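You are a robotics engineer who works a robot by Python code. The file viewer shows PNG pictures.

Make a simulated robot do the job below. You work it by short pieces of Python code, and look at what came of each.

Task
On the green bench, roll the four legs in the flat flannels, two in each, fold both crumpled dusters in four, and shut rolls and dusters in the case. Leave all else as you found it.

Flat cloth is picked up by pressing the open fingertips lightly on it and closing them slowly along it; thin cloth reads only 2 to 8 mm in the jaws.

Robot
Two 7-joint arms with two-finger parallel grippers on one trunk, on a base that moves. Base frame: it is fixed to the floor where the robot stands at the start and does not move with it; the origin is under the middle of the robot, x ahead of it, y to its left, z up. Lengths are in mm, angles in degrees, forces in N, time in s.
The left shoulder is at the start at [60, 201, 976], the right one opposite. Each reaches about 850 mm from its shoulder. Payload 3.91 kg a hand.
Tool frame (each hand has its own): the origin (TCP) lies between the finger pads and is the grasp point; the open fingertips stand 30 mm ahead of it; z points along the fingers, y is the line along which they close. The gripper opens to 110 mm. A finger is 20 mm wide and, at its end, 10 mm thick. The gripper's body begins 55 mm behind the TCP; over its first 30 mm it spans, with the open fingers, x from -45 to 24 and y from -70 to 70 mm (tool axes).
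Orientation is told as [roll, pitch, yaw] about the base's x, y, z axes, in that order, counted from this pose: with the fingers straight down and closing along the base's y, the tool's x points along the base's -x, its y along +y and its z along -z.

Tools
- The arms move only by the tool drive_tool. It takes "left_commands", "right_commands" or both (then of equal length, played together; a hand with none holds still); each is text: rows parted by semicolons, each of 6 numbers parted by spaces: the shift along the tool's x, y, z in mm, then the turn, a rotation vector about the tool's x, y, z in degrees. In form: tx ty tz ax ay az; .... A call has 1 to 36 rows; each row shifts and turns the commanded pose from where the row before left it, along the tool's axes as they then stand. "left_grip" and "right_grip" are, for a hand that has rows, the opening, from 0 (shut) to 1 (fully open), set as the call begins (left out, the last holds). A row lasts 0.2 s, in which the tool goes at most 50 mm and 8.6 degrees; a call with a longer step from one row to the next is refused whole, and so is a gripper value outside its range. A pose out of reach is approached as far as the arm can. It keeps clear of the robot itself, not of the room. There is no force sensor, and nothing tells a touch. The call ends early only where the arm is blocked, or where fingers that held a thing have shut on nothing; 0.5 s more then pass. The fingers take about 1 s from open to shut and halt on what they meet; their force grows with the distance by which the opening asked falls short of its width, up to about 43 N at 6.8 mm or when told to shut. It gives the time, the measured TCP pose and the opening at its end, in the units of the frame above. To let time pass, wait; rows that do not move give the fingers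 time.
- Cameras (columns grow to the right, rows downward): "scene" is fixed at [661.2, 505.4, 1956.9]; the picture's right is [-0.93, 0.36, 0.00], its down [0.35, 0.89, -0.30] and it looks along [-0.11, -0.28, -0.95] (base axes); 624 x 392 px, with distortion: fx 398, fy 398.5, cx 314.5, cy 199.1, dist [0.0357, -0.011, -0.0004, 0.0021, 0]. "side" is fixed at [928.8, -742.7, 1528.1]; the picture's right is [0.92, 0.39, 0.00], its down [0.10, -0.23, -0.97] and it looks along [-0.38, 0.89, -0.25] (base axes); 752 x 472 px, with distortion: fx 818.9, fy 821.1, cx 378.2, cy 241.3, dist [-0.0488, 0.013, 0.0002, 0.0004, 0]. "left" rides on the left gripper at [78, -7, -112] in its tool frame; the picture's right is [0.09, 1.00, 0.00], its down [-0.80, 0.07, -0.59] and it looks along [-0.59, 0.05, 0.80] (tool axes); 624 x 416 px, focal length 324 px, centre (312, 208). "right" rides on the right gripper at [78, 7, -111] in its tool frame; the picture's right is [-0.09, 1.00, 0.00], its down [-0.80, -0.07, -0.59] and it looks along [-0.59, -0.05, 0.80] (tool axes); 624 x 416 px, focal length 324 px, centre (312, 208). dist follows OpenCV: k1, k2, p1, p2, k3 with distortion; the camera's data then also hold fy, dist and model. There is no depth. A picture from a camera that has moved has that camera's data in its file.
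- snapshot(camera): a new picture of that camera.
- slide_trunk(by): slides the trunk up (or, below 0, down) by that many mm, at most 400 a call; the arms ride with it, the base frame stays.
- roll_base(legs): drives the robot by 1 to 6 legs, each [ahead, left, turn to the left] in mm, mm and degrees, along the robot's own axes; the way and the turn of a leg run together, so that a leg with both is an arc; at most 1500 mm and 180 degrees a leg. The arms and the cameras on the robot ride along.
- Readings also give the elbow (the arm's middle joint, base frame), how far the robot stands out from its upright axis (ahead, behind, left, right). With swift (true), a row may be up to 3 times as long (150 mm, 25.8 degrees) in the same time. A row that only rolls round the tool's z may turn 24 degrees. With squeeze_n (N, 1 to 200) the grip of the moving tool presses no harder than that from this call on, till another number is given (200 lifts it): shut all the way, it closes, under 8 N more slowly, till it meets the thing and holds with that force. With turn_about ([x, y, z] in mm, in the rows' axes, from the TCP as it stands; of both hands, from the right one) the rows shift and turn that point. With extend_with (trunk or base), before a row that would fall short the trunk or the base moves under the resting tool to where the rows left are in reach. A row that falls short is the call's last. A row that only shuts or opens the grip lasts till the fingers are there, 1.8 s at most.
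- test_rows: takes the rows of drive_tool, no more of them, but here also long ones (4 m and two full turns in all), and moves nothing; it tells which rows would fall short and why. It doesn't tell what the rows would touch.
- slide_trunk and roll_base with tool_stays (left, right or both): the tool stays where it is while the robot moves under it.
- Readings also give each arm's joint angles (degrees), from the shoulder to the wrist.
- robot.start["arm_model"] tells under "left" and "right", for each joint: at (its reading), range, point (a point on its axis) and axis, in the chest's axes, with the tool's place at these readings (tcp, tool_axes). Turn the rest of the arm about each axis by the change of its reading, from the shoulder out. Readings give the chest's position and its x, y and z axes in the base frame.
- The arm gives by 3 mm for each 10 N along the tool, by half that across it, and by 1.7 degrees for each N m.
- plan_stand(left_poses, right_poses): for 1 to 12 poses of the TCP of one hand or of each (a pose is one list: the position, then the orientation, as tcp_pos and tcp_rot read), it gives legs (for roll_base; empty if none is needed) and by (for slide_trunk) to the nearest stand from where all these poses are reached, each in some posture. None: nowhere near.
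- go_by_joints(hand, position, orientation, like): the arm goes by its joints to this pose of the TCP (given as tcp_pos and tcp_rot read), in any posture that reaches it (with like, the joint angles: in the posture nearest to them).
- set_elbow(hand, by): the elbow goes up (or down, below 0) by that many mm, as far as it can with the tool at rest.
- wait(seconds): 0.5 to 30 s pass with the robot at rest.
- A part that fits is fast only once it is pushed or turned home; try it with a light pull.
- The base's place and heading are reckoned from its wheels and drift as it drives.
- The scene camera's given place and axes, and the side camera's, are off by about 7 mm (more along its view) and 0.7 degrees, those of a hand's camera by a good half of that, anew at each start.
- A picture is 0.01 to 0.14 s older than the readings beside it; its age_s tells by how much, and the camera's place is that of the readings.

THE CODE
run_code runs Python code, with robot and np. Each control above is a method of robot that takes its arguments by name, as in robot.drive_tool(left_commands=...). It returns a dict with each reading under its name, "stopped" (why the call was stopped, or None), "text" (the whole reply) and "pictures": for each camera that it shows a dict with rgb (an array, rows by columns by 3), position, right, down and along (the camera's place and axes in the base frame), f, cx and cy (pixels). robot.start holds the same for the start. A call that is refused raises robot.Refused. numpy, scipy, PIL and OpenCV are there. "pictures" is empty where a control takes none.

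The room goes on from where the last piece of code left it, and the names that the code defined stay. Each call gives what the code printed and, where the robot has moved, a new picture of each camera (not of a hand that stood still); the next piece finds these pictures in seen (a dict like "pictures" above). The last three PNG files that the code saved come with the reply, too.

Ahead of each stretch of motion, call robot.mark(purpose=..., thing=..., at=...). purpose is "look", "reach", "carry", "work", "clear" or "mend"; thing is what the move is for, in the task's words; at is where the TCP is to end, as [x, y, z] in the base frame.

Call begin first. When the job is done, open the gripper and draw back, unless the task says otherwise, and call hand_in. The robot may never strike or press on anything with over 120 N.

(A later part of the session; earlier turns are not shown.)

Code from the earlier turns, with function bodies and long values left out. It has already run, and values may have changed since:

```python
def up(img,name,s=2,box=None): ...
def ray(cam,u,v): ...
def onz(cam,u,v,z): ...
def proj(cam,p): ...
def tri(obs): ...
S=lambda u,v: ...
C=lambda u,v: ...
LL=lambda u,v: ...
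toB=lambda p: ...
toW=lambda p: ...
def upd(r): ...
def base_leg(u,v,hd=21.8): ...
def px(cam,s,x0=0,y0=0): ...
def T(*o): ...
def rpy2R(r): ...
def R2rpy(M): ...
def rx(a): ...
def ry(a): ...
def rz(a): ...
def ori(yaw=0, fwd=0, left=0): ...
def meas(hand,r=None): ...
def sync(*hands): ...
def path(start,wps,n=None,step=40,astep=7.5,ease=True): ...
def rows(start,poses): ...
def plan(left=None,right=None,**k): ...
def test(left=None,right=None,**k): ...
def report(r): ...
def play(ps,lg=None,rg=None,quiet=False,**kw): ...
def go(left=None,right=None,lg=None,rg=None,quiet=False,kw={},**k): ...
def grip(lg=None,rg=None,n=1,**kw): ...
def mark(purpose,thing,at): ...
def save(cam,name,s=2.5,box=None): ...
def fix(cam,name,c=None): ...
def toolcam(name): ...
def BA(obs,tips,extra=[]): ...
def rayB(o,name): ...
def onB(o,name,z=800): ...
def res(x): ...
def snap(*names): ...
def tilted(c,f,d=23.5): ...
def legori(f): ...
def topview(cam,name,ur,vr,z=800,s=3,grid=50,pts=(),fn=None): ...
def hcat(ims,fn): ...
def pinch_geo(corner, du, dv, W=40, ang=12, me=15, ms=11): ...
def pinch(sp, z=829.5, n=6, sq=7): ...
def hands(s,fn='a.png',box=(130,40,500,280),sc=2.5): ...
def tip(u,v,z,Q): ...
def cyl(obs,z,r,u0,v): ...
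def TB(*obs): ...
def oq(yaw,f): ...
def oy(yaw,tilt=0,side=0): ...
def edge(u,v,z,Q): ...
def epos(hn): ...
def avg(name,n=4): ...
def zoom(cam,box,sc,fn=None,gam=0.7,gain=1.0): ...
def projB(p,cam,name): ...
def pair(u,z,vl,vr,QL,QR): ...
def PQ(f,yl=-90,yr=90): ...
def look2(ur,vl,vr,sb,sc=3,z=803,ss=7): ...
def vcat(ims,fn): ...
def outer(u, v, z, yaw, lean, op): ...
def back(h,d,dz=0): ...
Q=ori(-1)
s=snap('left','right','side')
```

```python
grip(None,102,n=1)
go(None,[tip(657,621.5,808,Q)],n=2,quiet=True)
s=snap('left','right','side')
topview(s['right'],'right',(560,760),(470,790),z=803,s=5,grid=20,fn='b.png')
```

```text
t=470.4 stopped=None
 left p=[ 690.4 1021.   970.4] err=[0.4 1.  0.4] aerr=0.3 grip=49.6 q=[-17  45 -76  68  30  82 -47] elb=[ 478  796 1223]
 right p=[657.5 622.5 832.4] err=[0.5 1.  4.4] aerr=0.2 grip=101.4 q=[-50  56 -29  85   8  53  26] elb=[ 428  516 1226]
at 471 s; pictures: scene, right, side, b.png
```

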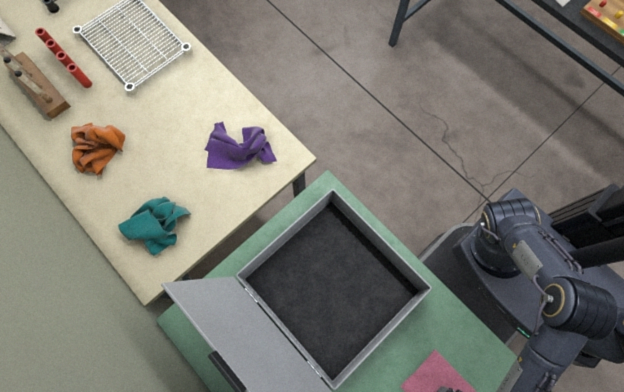

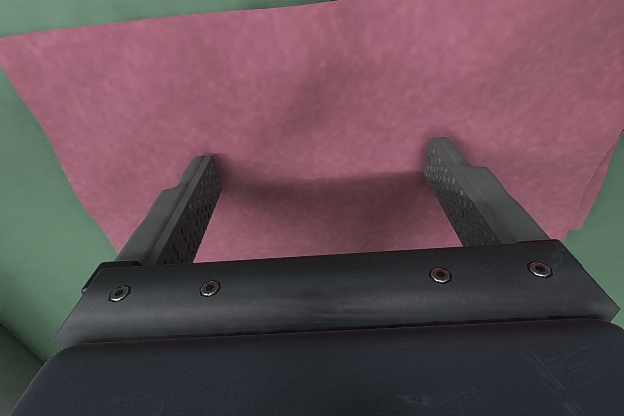

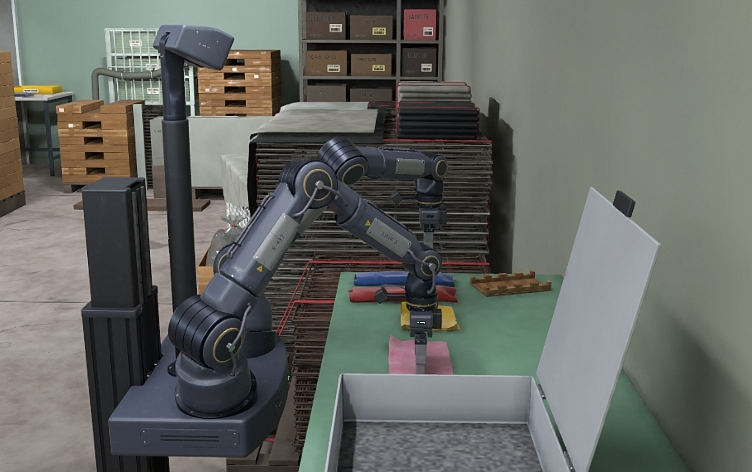

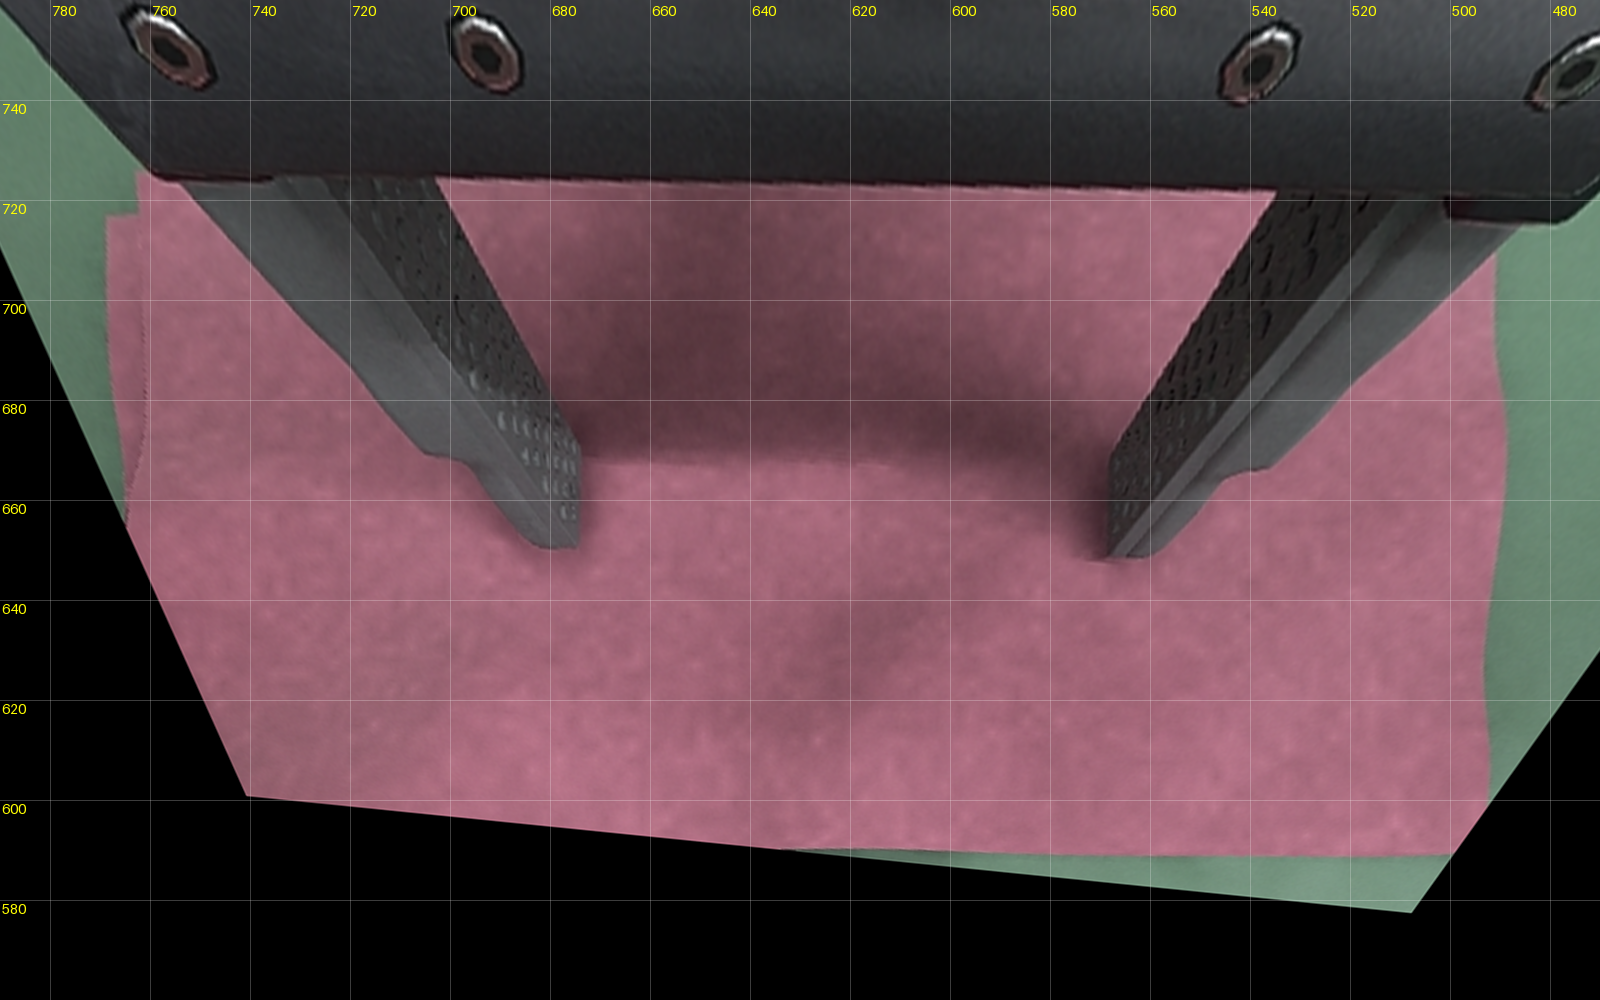

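```python
go(None,[tip(657,618.5,807,Q)],rg=94,n=3,quiet=True)
r=go(None,[tip(657,618.5,798.0,Q)],n=2)
grip(None,0,n=1,squeeze_n=32)
s=snap('left','right','side')
zoom(s['right'],(100,0,540,290),4,'a.png',gam=.9)
topview(s['right'],'right',(560,760),(470,790),z=804,s=5,grid=20,fn='b.png')
zoom(s['side'],(330,290,600,400),6,'c.png',gam=.9)
```

```text
t=473.1 stopped=None
 left p=[ 690.  1020.7  970.8] err=[0.  0.7 0.8] aerr=0.3 grip=49.6 q=[-17  45 -76  68  30  82 -47] elb=[ 478  796 1224]
 right p=[656.9 618.4 832.3] err=[-0.1 -0.1  4.3] aerr=0.2 grip=93.8 q=[-50  56 -29  86   8  53  26] elb=[ 429  513 1227]
t=477.5 stopped=None
 left p=[ 690.3 1021.   970.4] err=[0.3 1.  0.4] aerr=0.3 grip=49.6 q=[-17  45 -76  68  30  82 -47] elb=[ 478  796 1223]
 right p=[657.4 618.6 832.3] err=[0.4 0.1 4.3] aerr=0.4 grip=3.5 q=[-50  56 -29  86   8  52  26] elb=[ 428  514 1227]
at 478 s; pictures: scene, right, side, a.png, b.png, c.png
```

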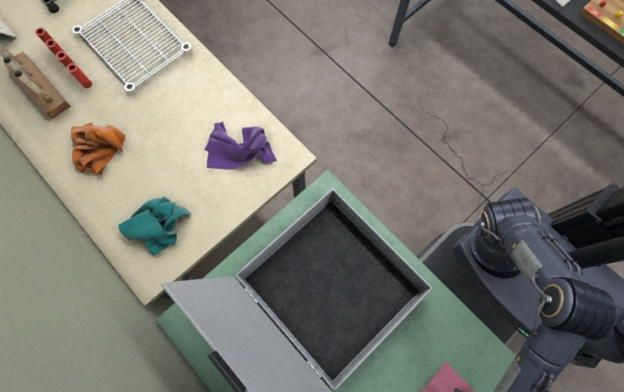

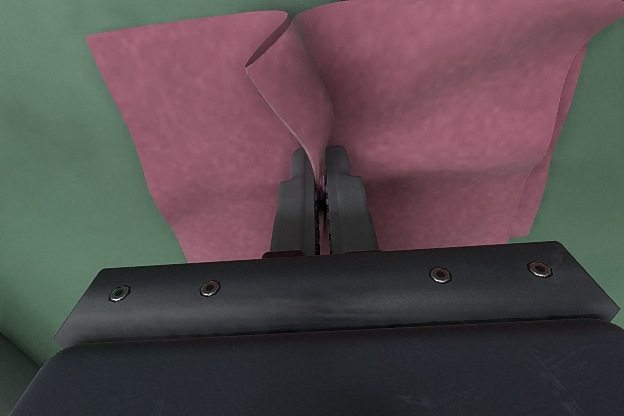

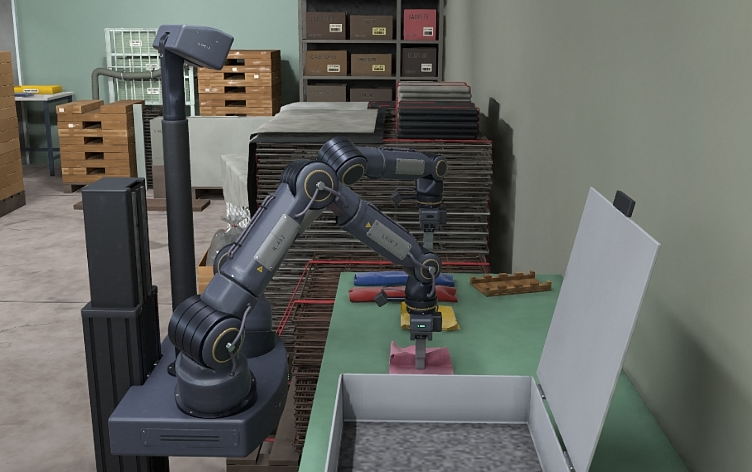

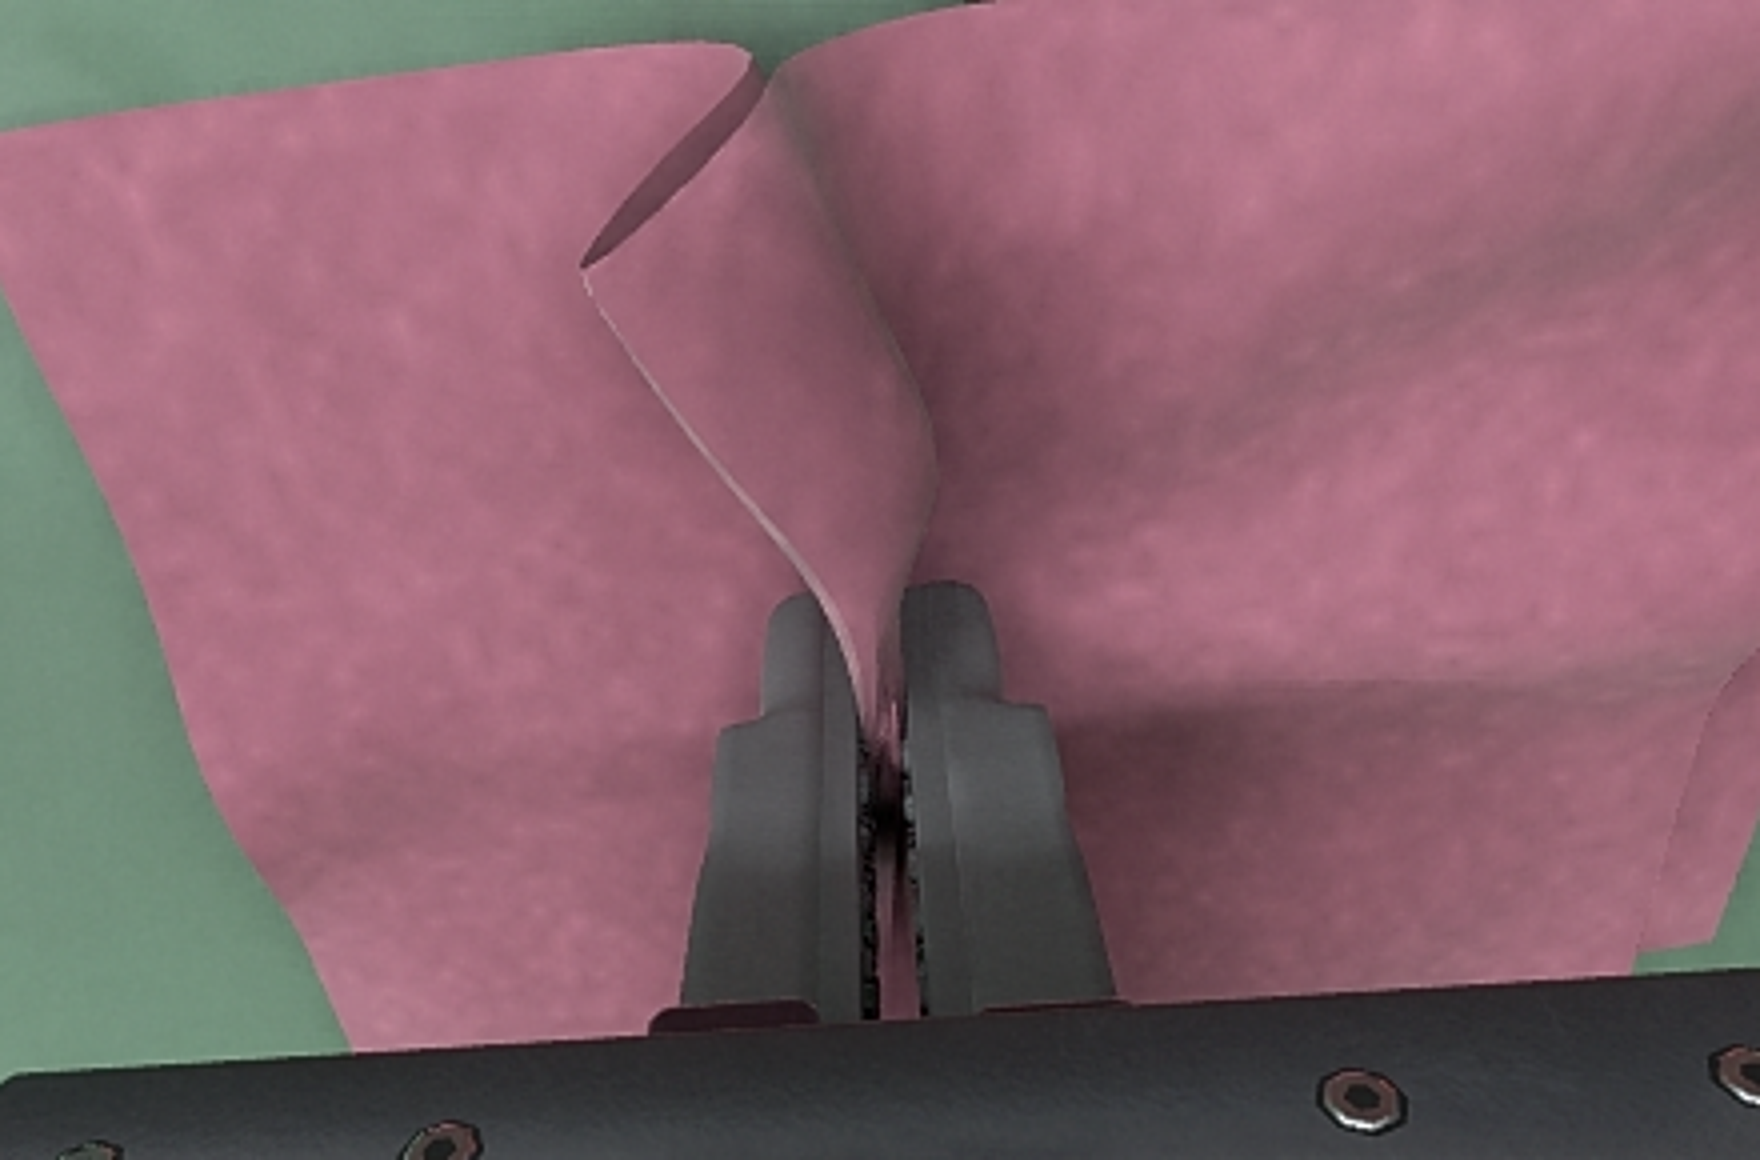

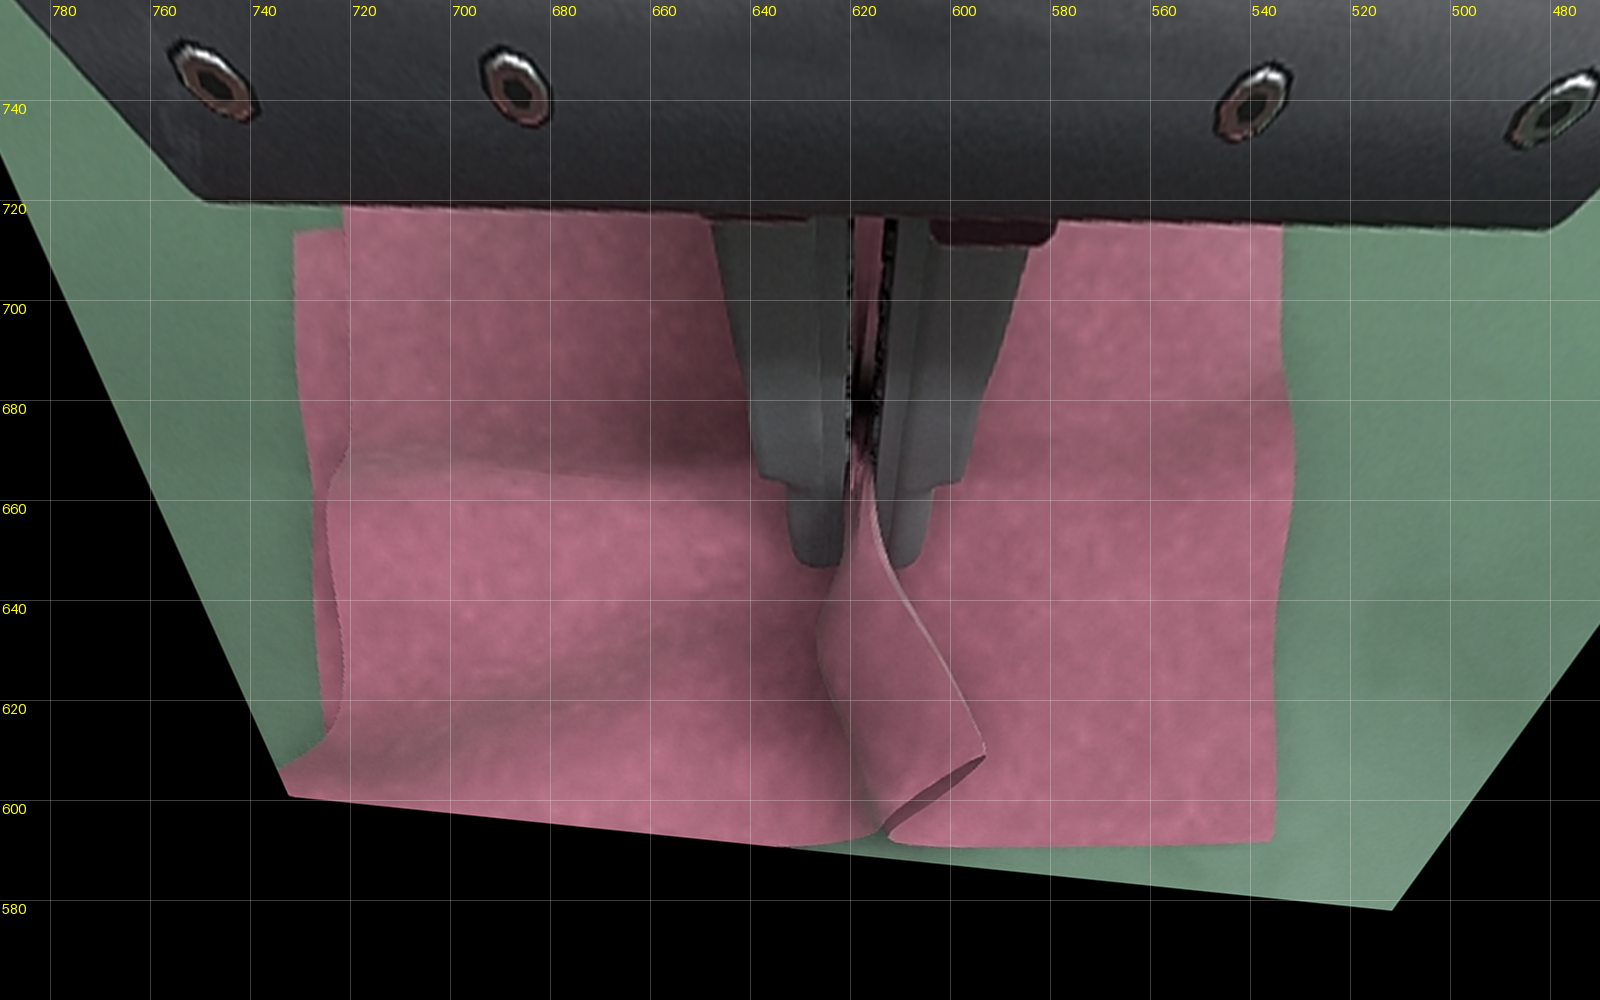

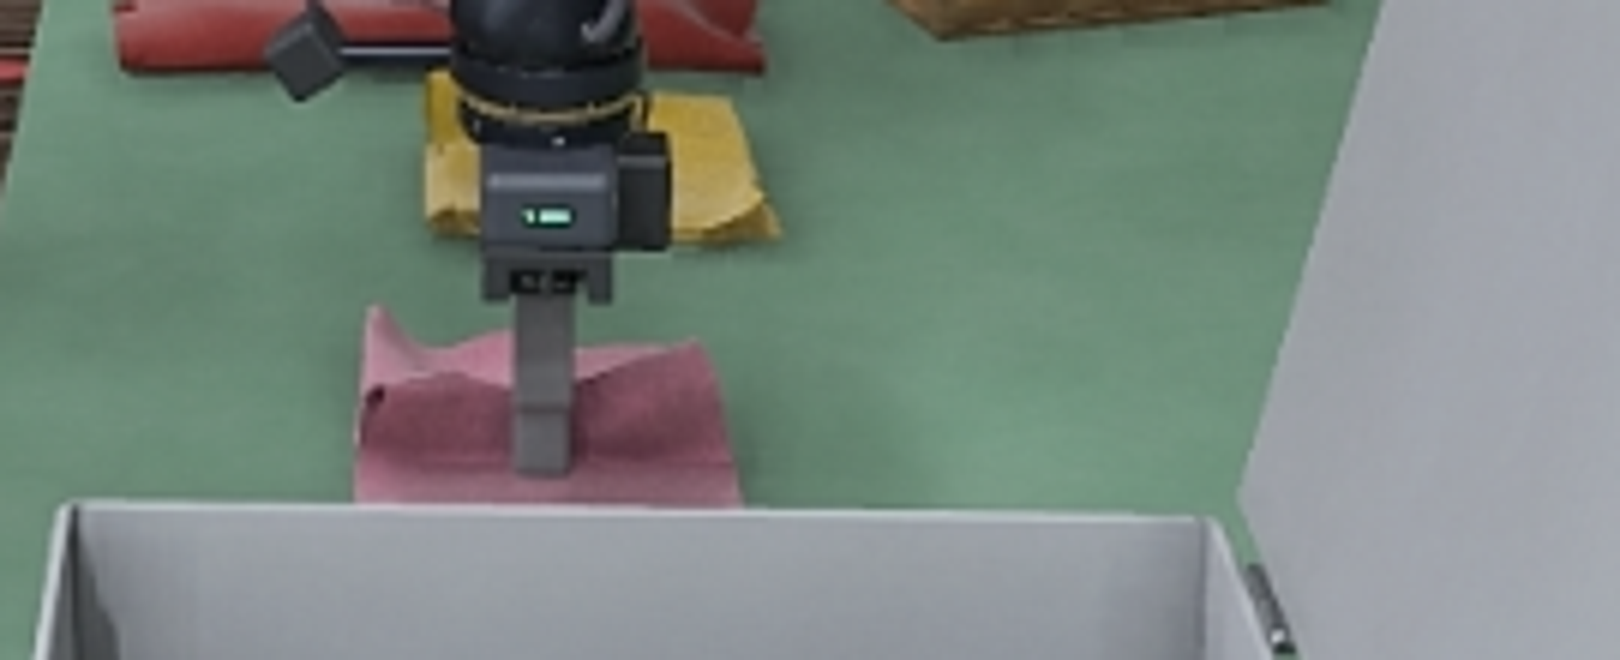

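```python
mark('work','pink duster',(684,735,842))
go(None,[tip(657,618.5,806,Q),tip(657,618.5,848,Q)],step=16)
s=snap('left','right','side')
zoom(s['right'],(100,0,540,290),4,'a.png',gam=.9)
zoom(s['side'],(330,290,600,400),6,'c.png',gam=.9)
```

```text
t=478.9 stopped=None
 left p=[ 690.4 1021.   970.5] err=[0.4 1.  0.5] aerr=0.3 grip=49.6 q=[-17  45 -76  68  30  82 -47] elb=[ 478  796 1223]
 right p=[657.  618.6 879.1] err=[0.  0.1 1.1] aerr=0.4 grip=3.5 q=[-52  52 -30  84   7  59  27] elb=[ 411  501 1244]
at 479 s; pictures: scene, right, side, a.png, c.png
```

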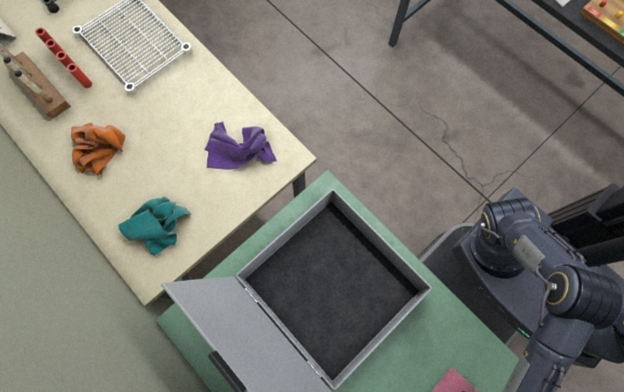

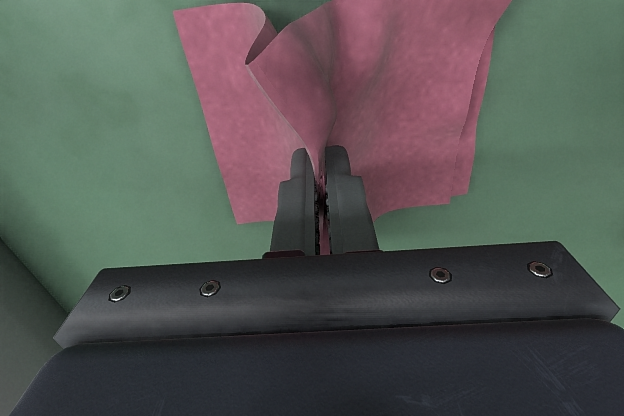

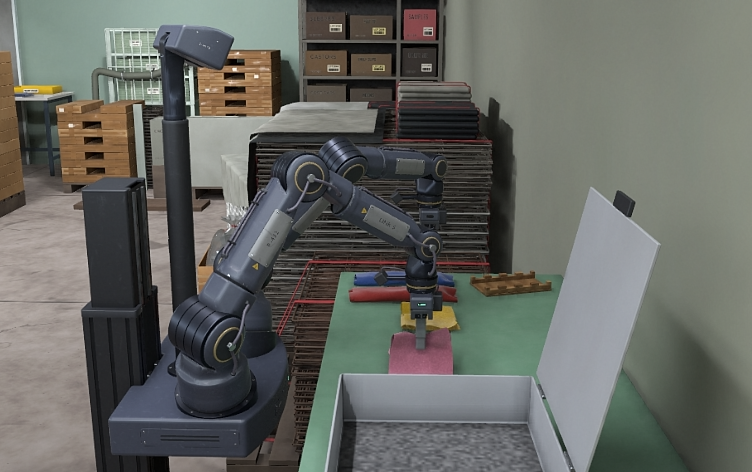

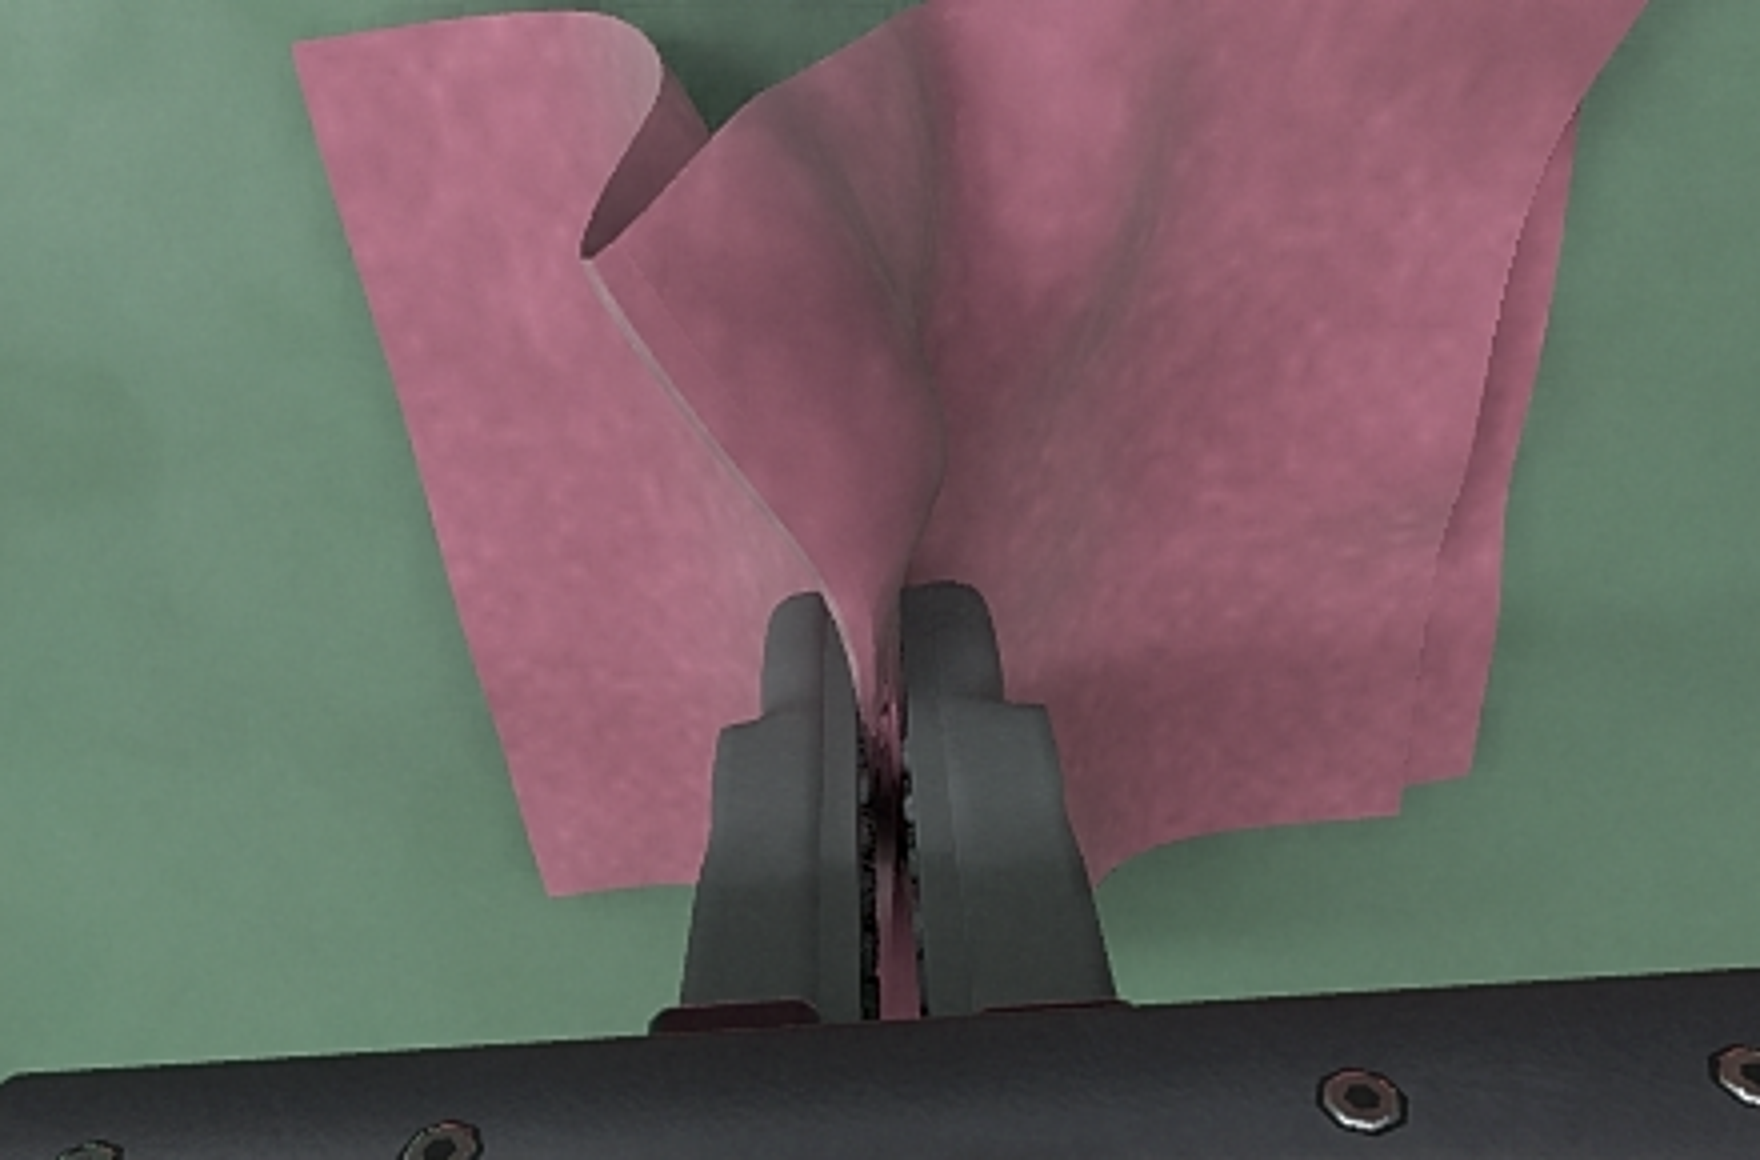

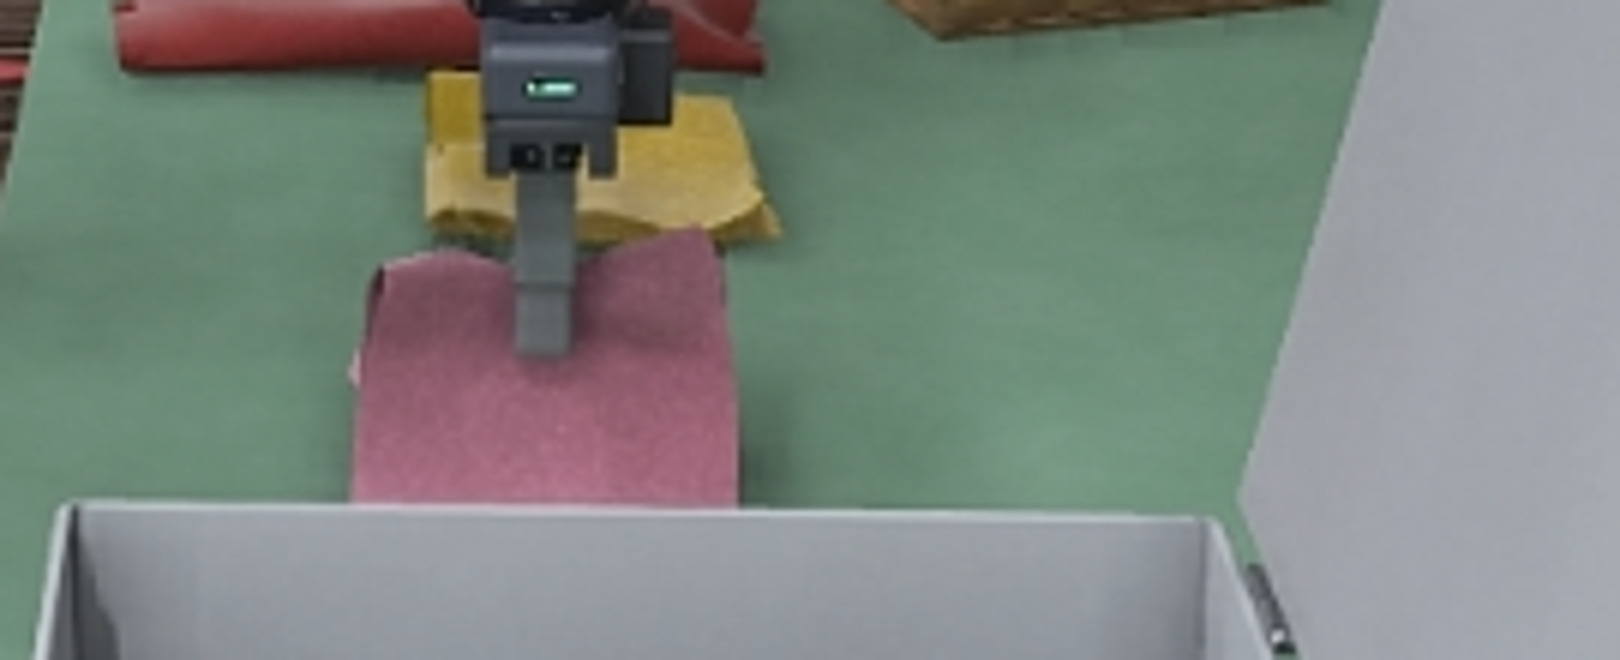

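```python
go(None,[tip(657,618.5,930,ori(0))],step=20)
s=snap('left','right','side')
zoom(s['right'],(100,0,540,290),4,'a.png',gam=.9)
zoom(s['side'],(330,270,600,400),6,'c.png',gam=.9)
```

```text
t=480.4 stopped=None
 left p=[ 690.4 1021.   970.4] err=[0.4 1.  0.4] aerr=0.3 grip=49.6 q=[-17  45 -76  68  30  82 -47] elb=[ 478  796 1223]
 right p=[656.7 618.1 961.2] err=[-0.3 -0.4  1.2] aerr=0.3 grip=3.5 q=[-54  46 -31  77   4  72  28] elb=[ 390  480 1265]
at 481 s; pictures: scene, right, side, a.png, c.png
```

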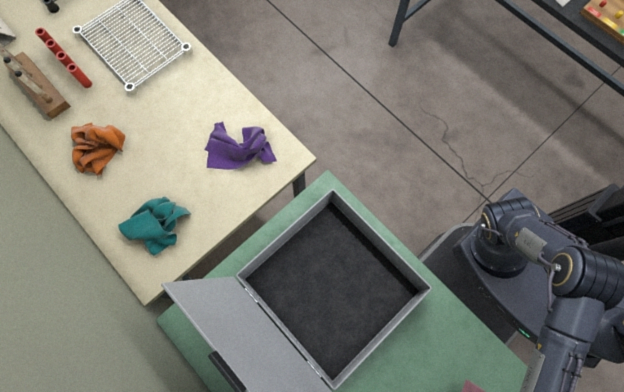

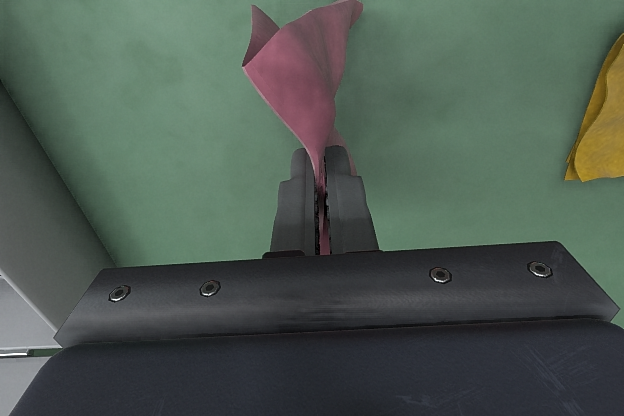

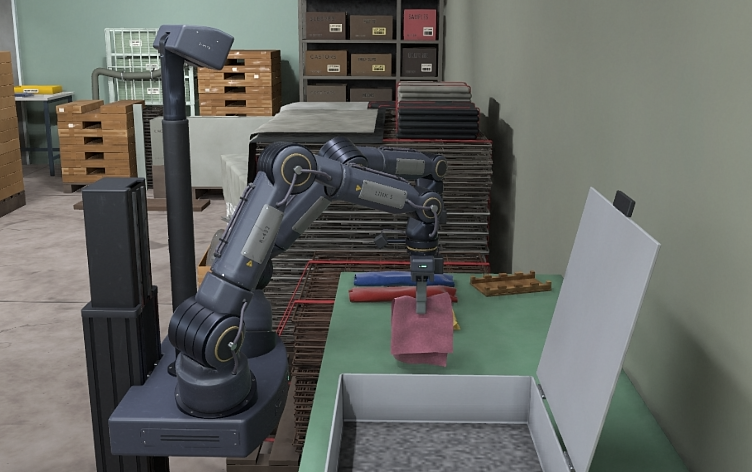

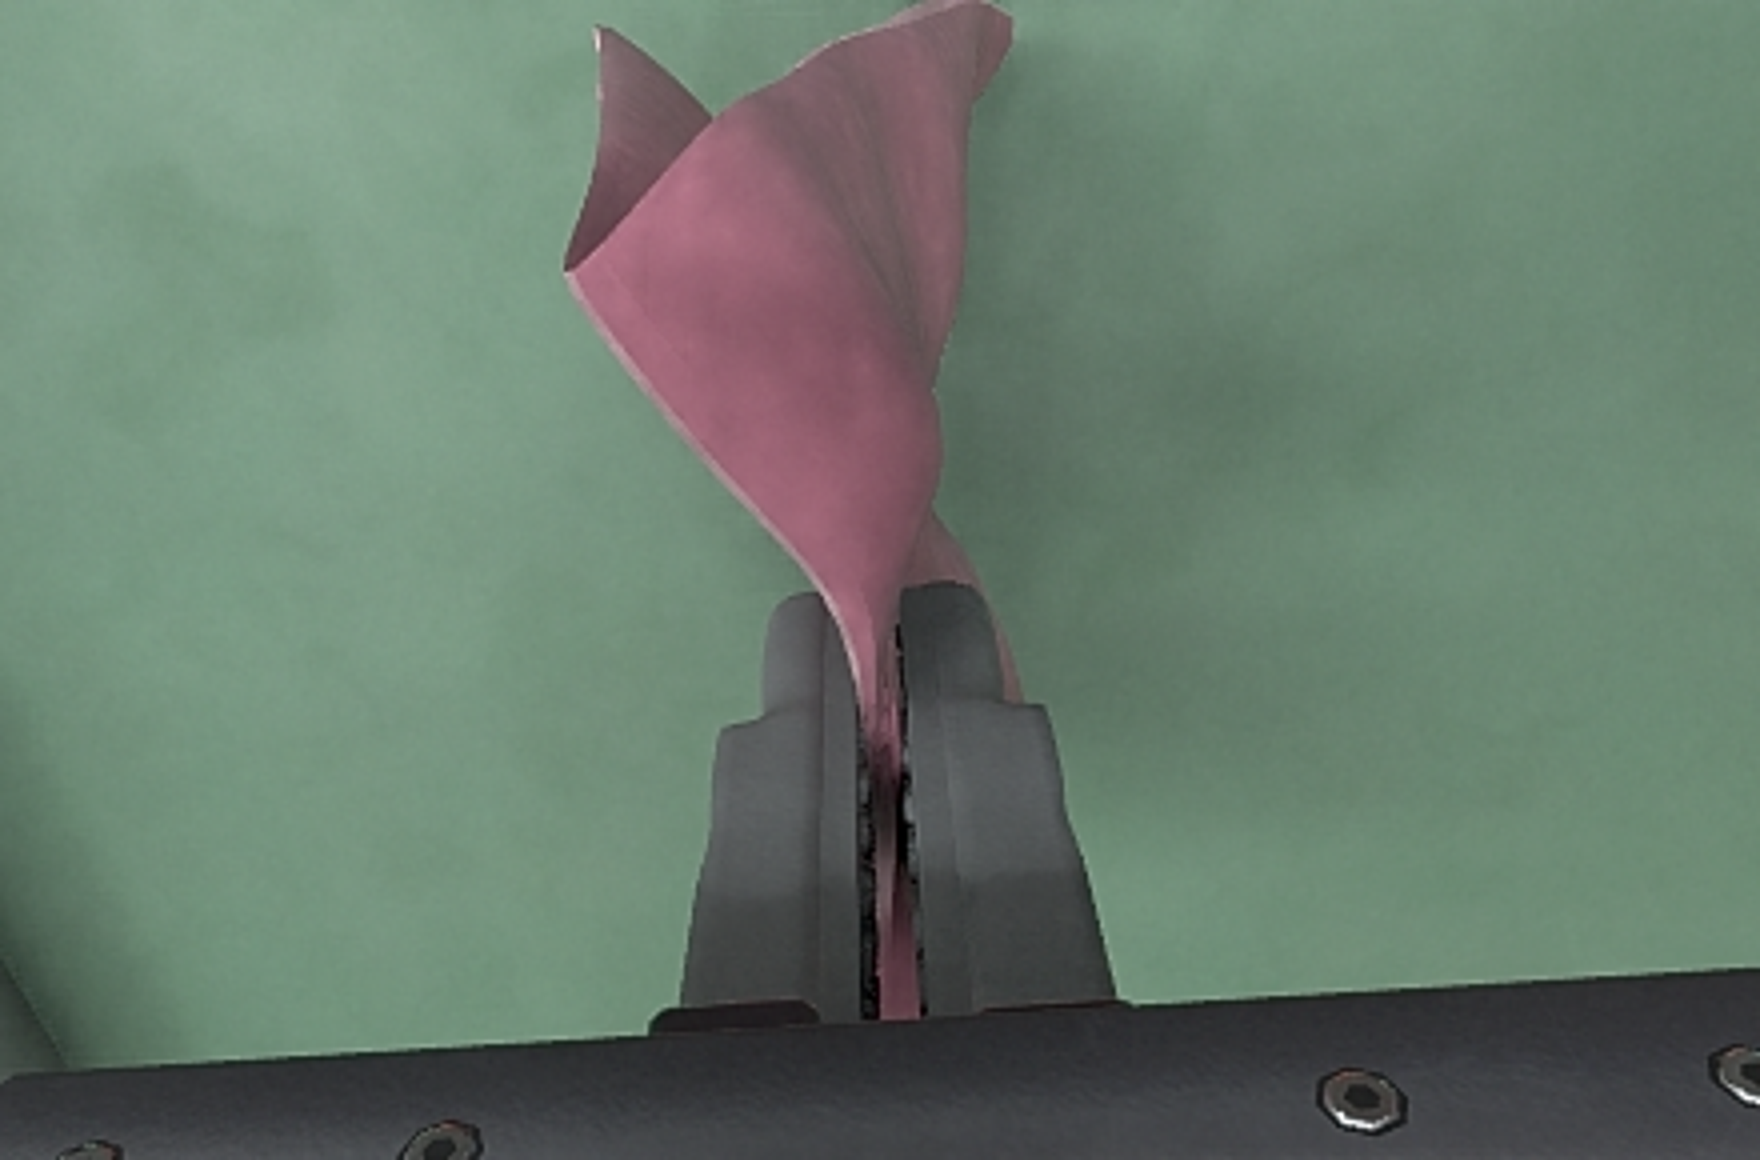

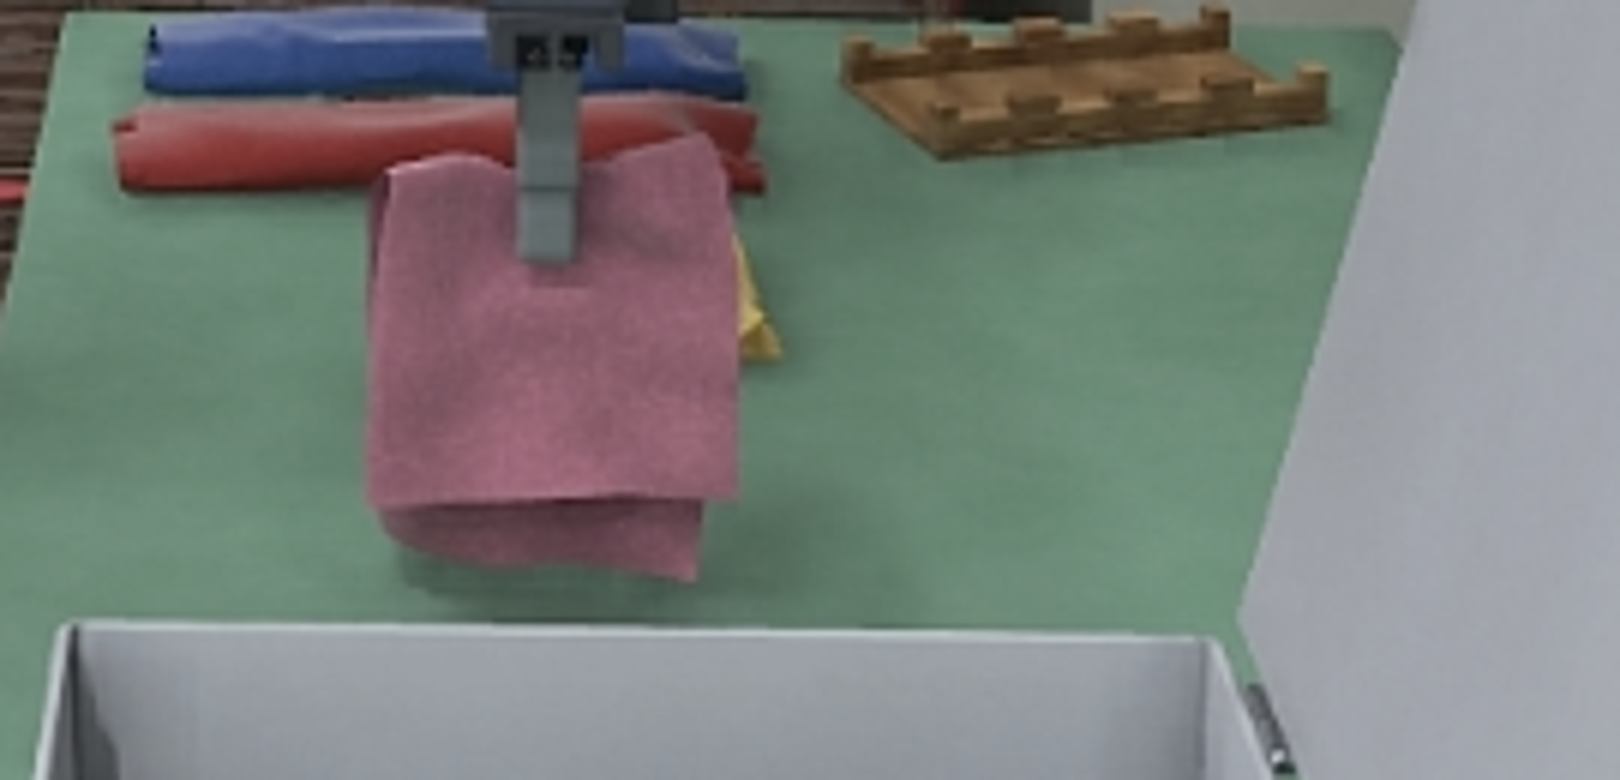

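```python
W=[(3,12,916,4),(11,48,902,10),(22,90,873,15),(31,125,838,20),(34,143,814,22)]
R=[tip(657+a,618.5+b,z,ori(0,0,-f)) for a,b,z,f in W]
t=test(None,R,step=22);print(t[:300])
mark('work','pink duster',(691,773,842))
go(None,R,step=22)
s=snap('left','right','side')
topview(s['right'],'right',(570,800),(600,860),z=806,s=5,grid=20,fn='a.png')
zoom(s['side'],(330,270,600,400),6,'c.png',gam=.9)
```

```text
every row is in reach
t=485.5 stopped=None
 left p=[ 690.4 1021.   970.4] err=[0.4 1.  0.4] aerr=0.3 grip=49.6 q=[-17  45 -76  68  30  81 -47] elb=[ 477  795 1225]
 right p=[691.3 772.3 842.8] err=[ 0.3 -0.5  1. ] aerr=0.1 grip=3.5 q=[-49  95 -31  12   2 104  43] elb=[ 467  627 1039]
at 486 s; pictures: scene, right, side, a.png, c.png
```

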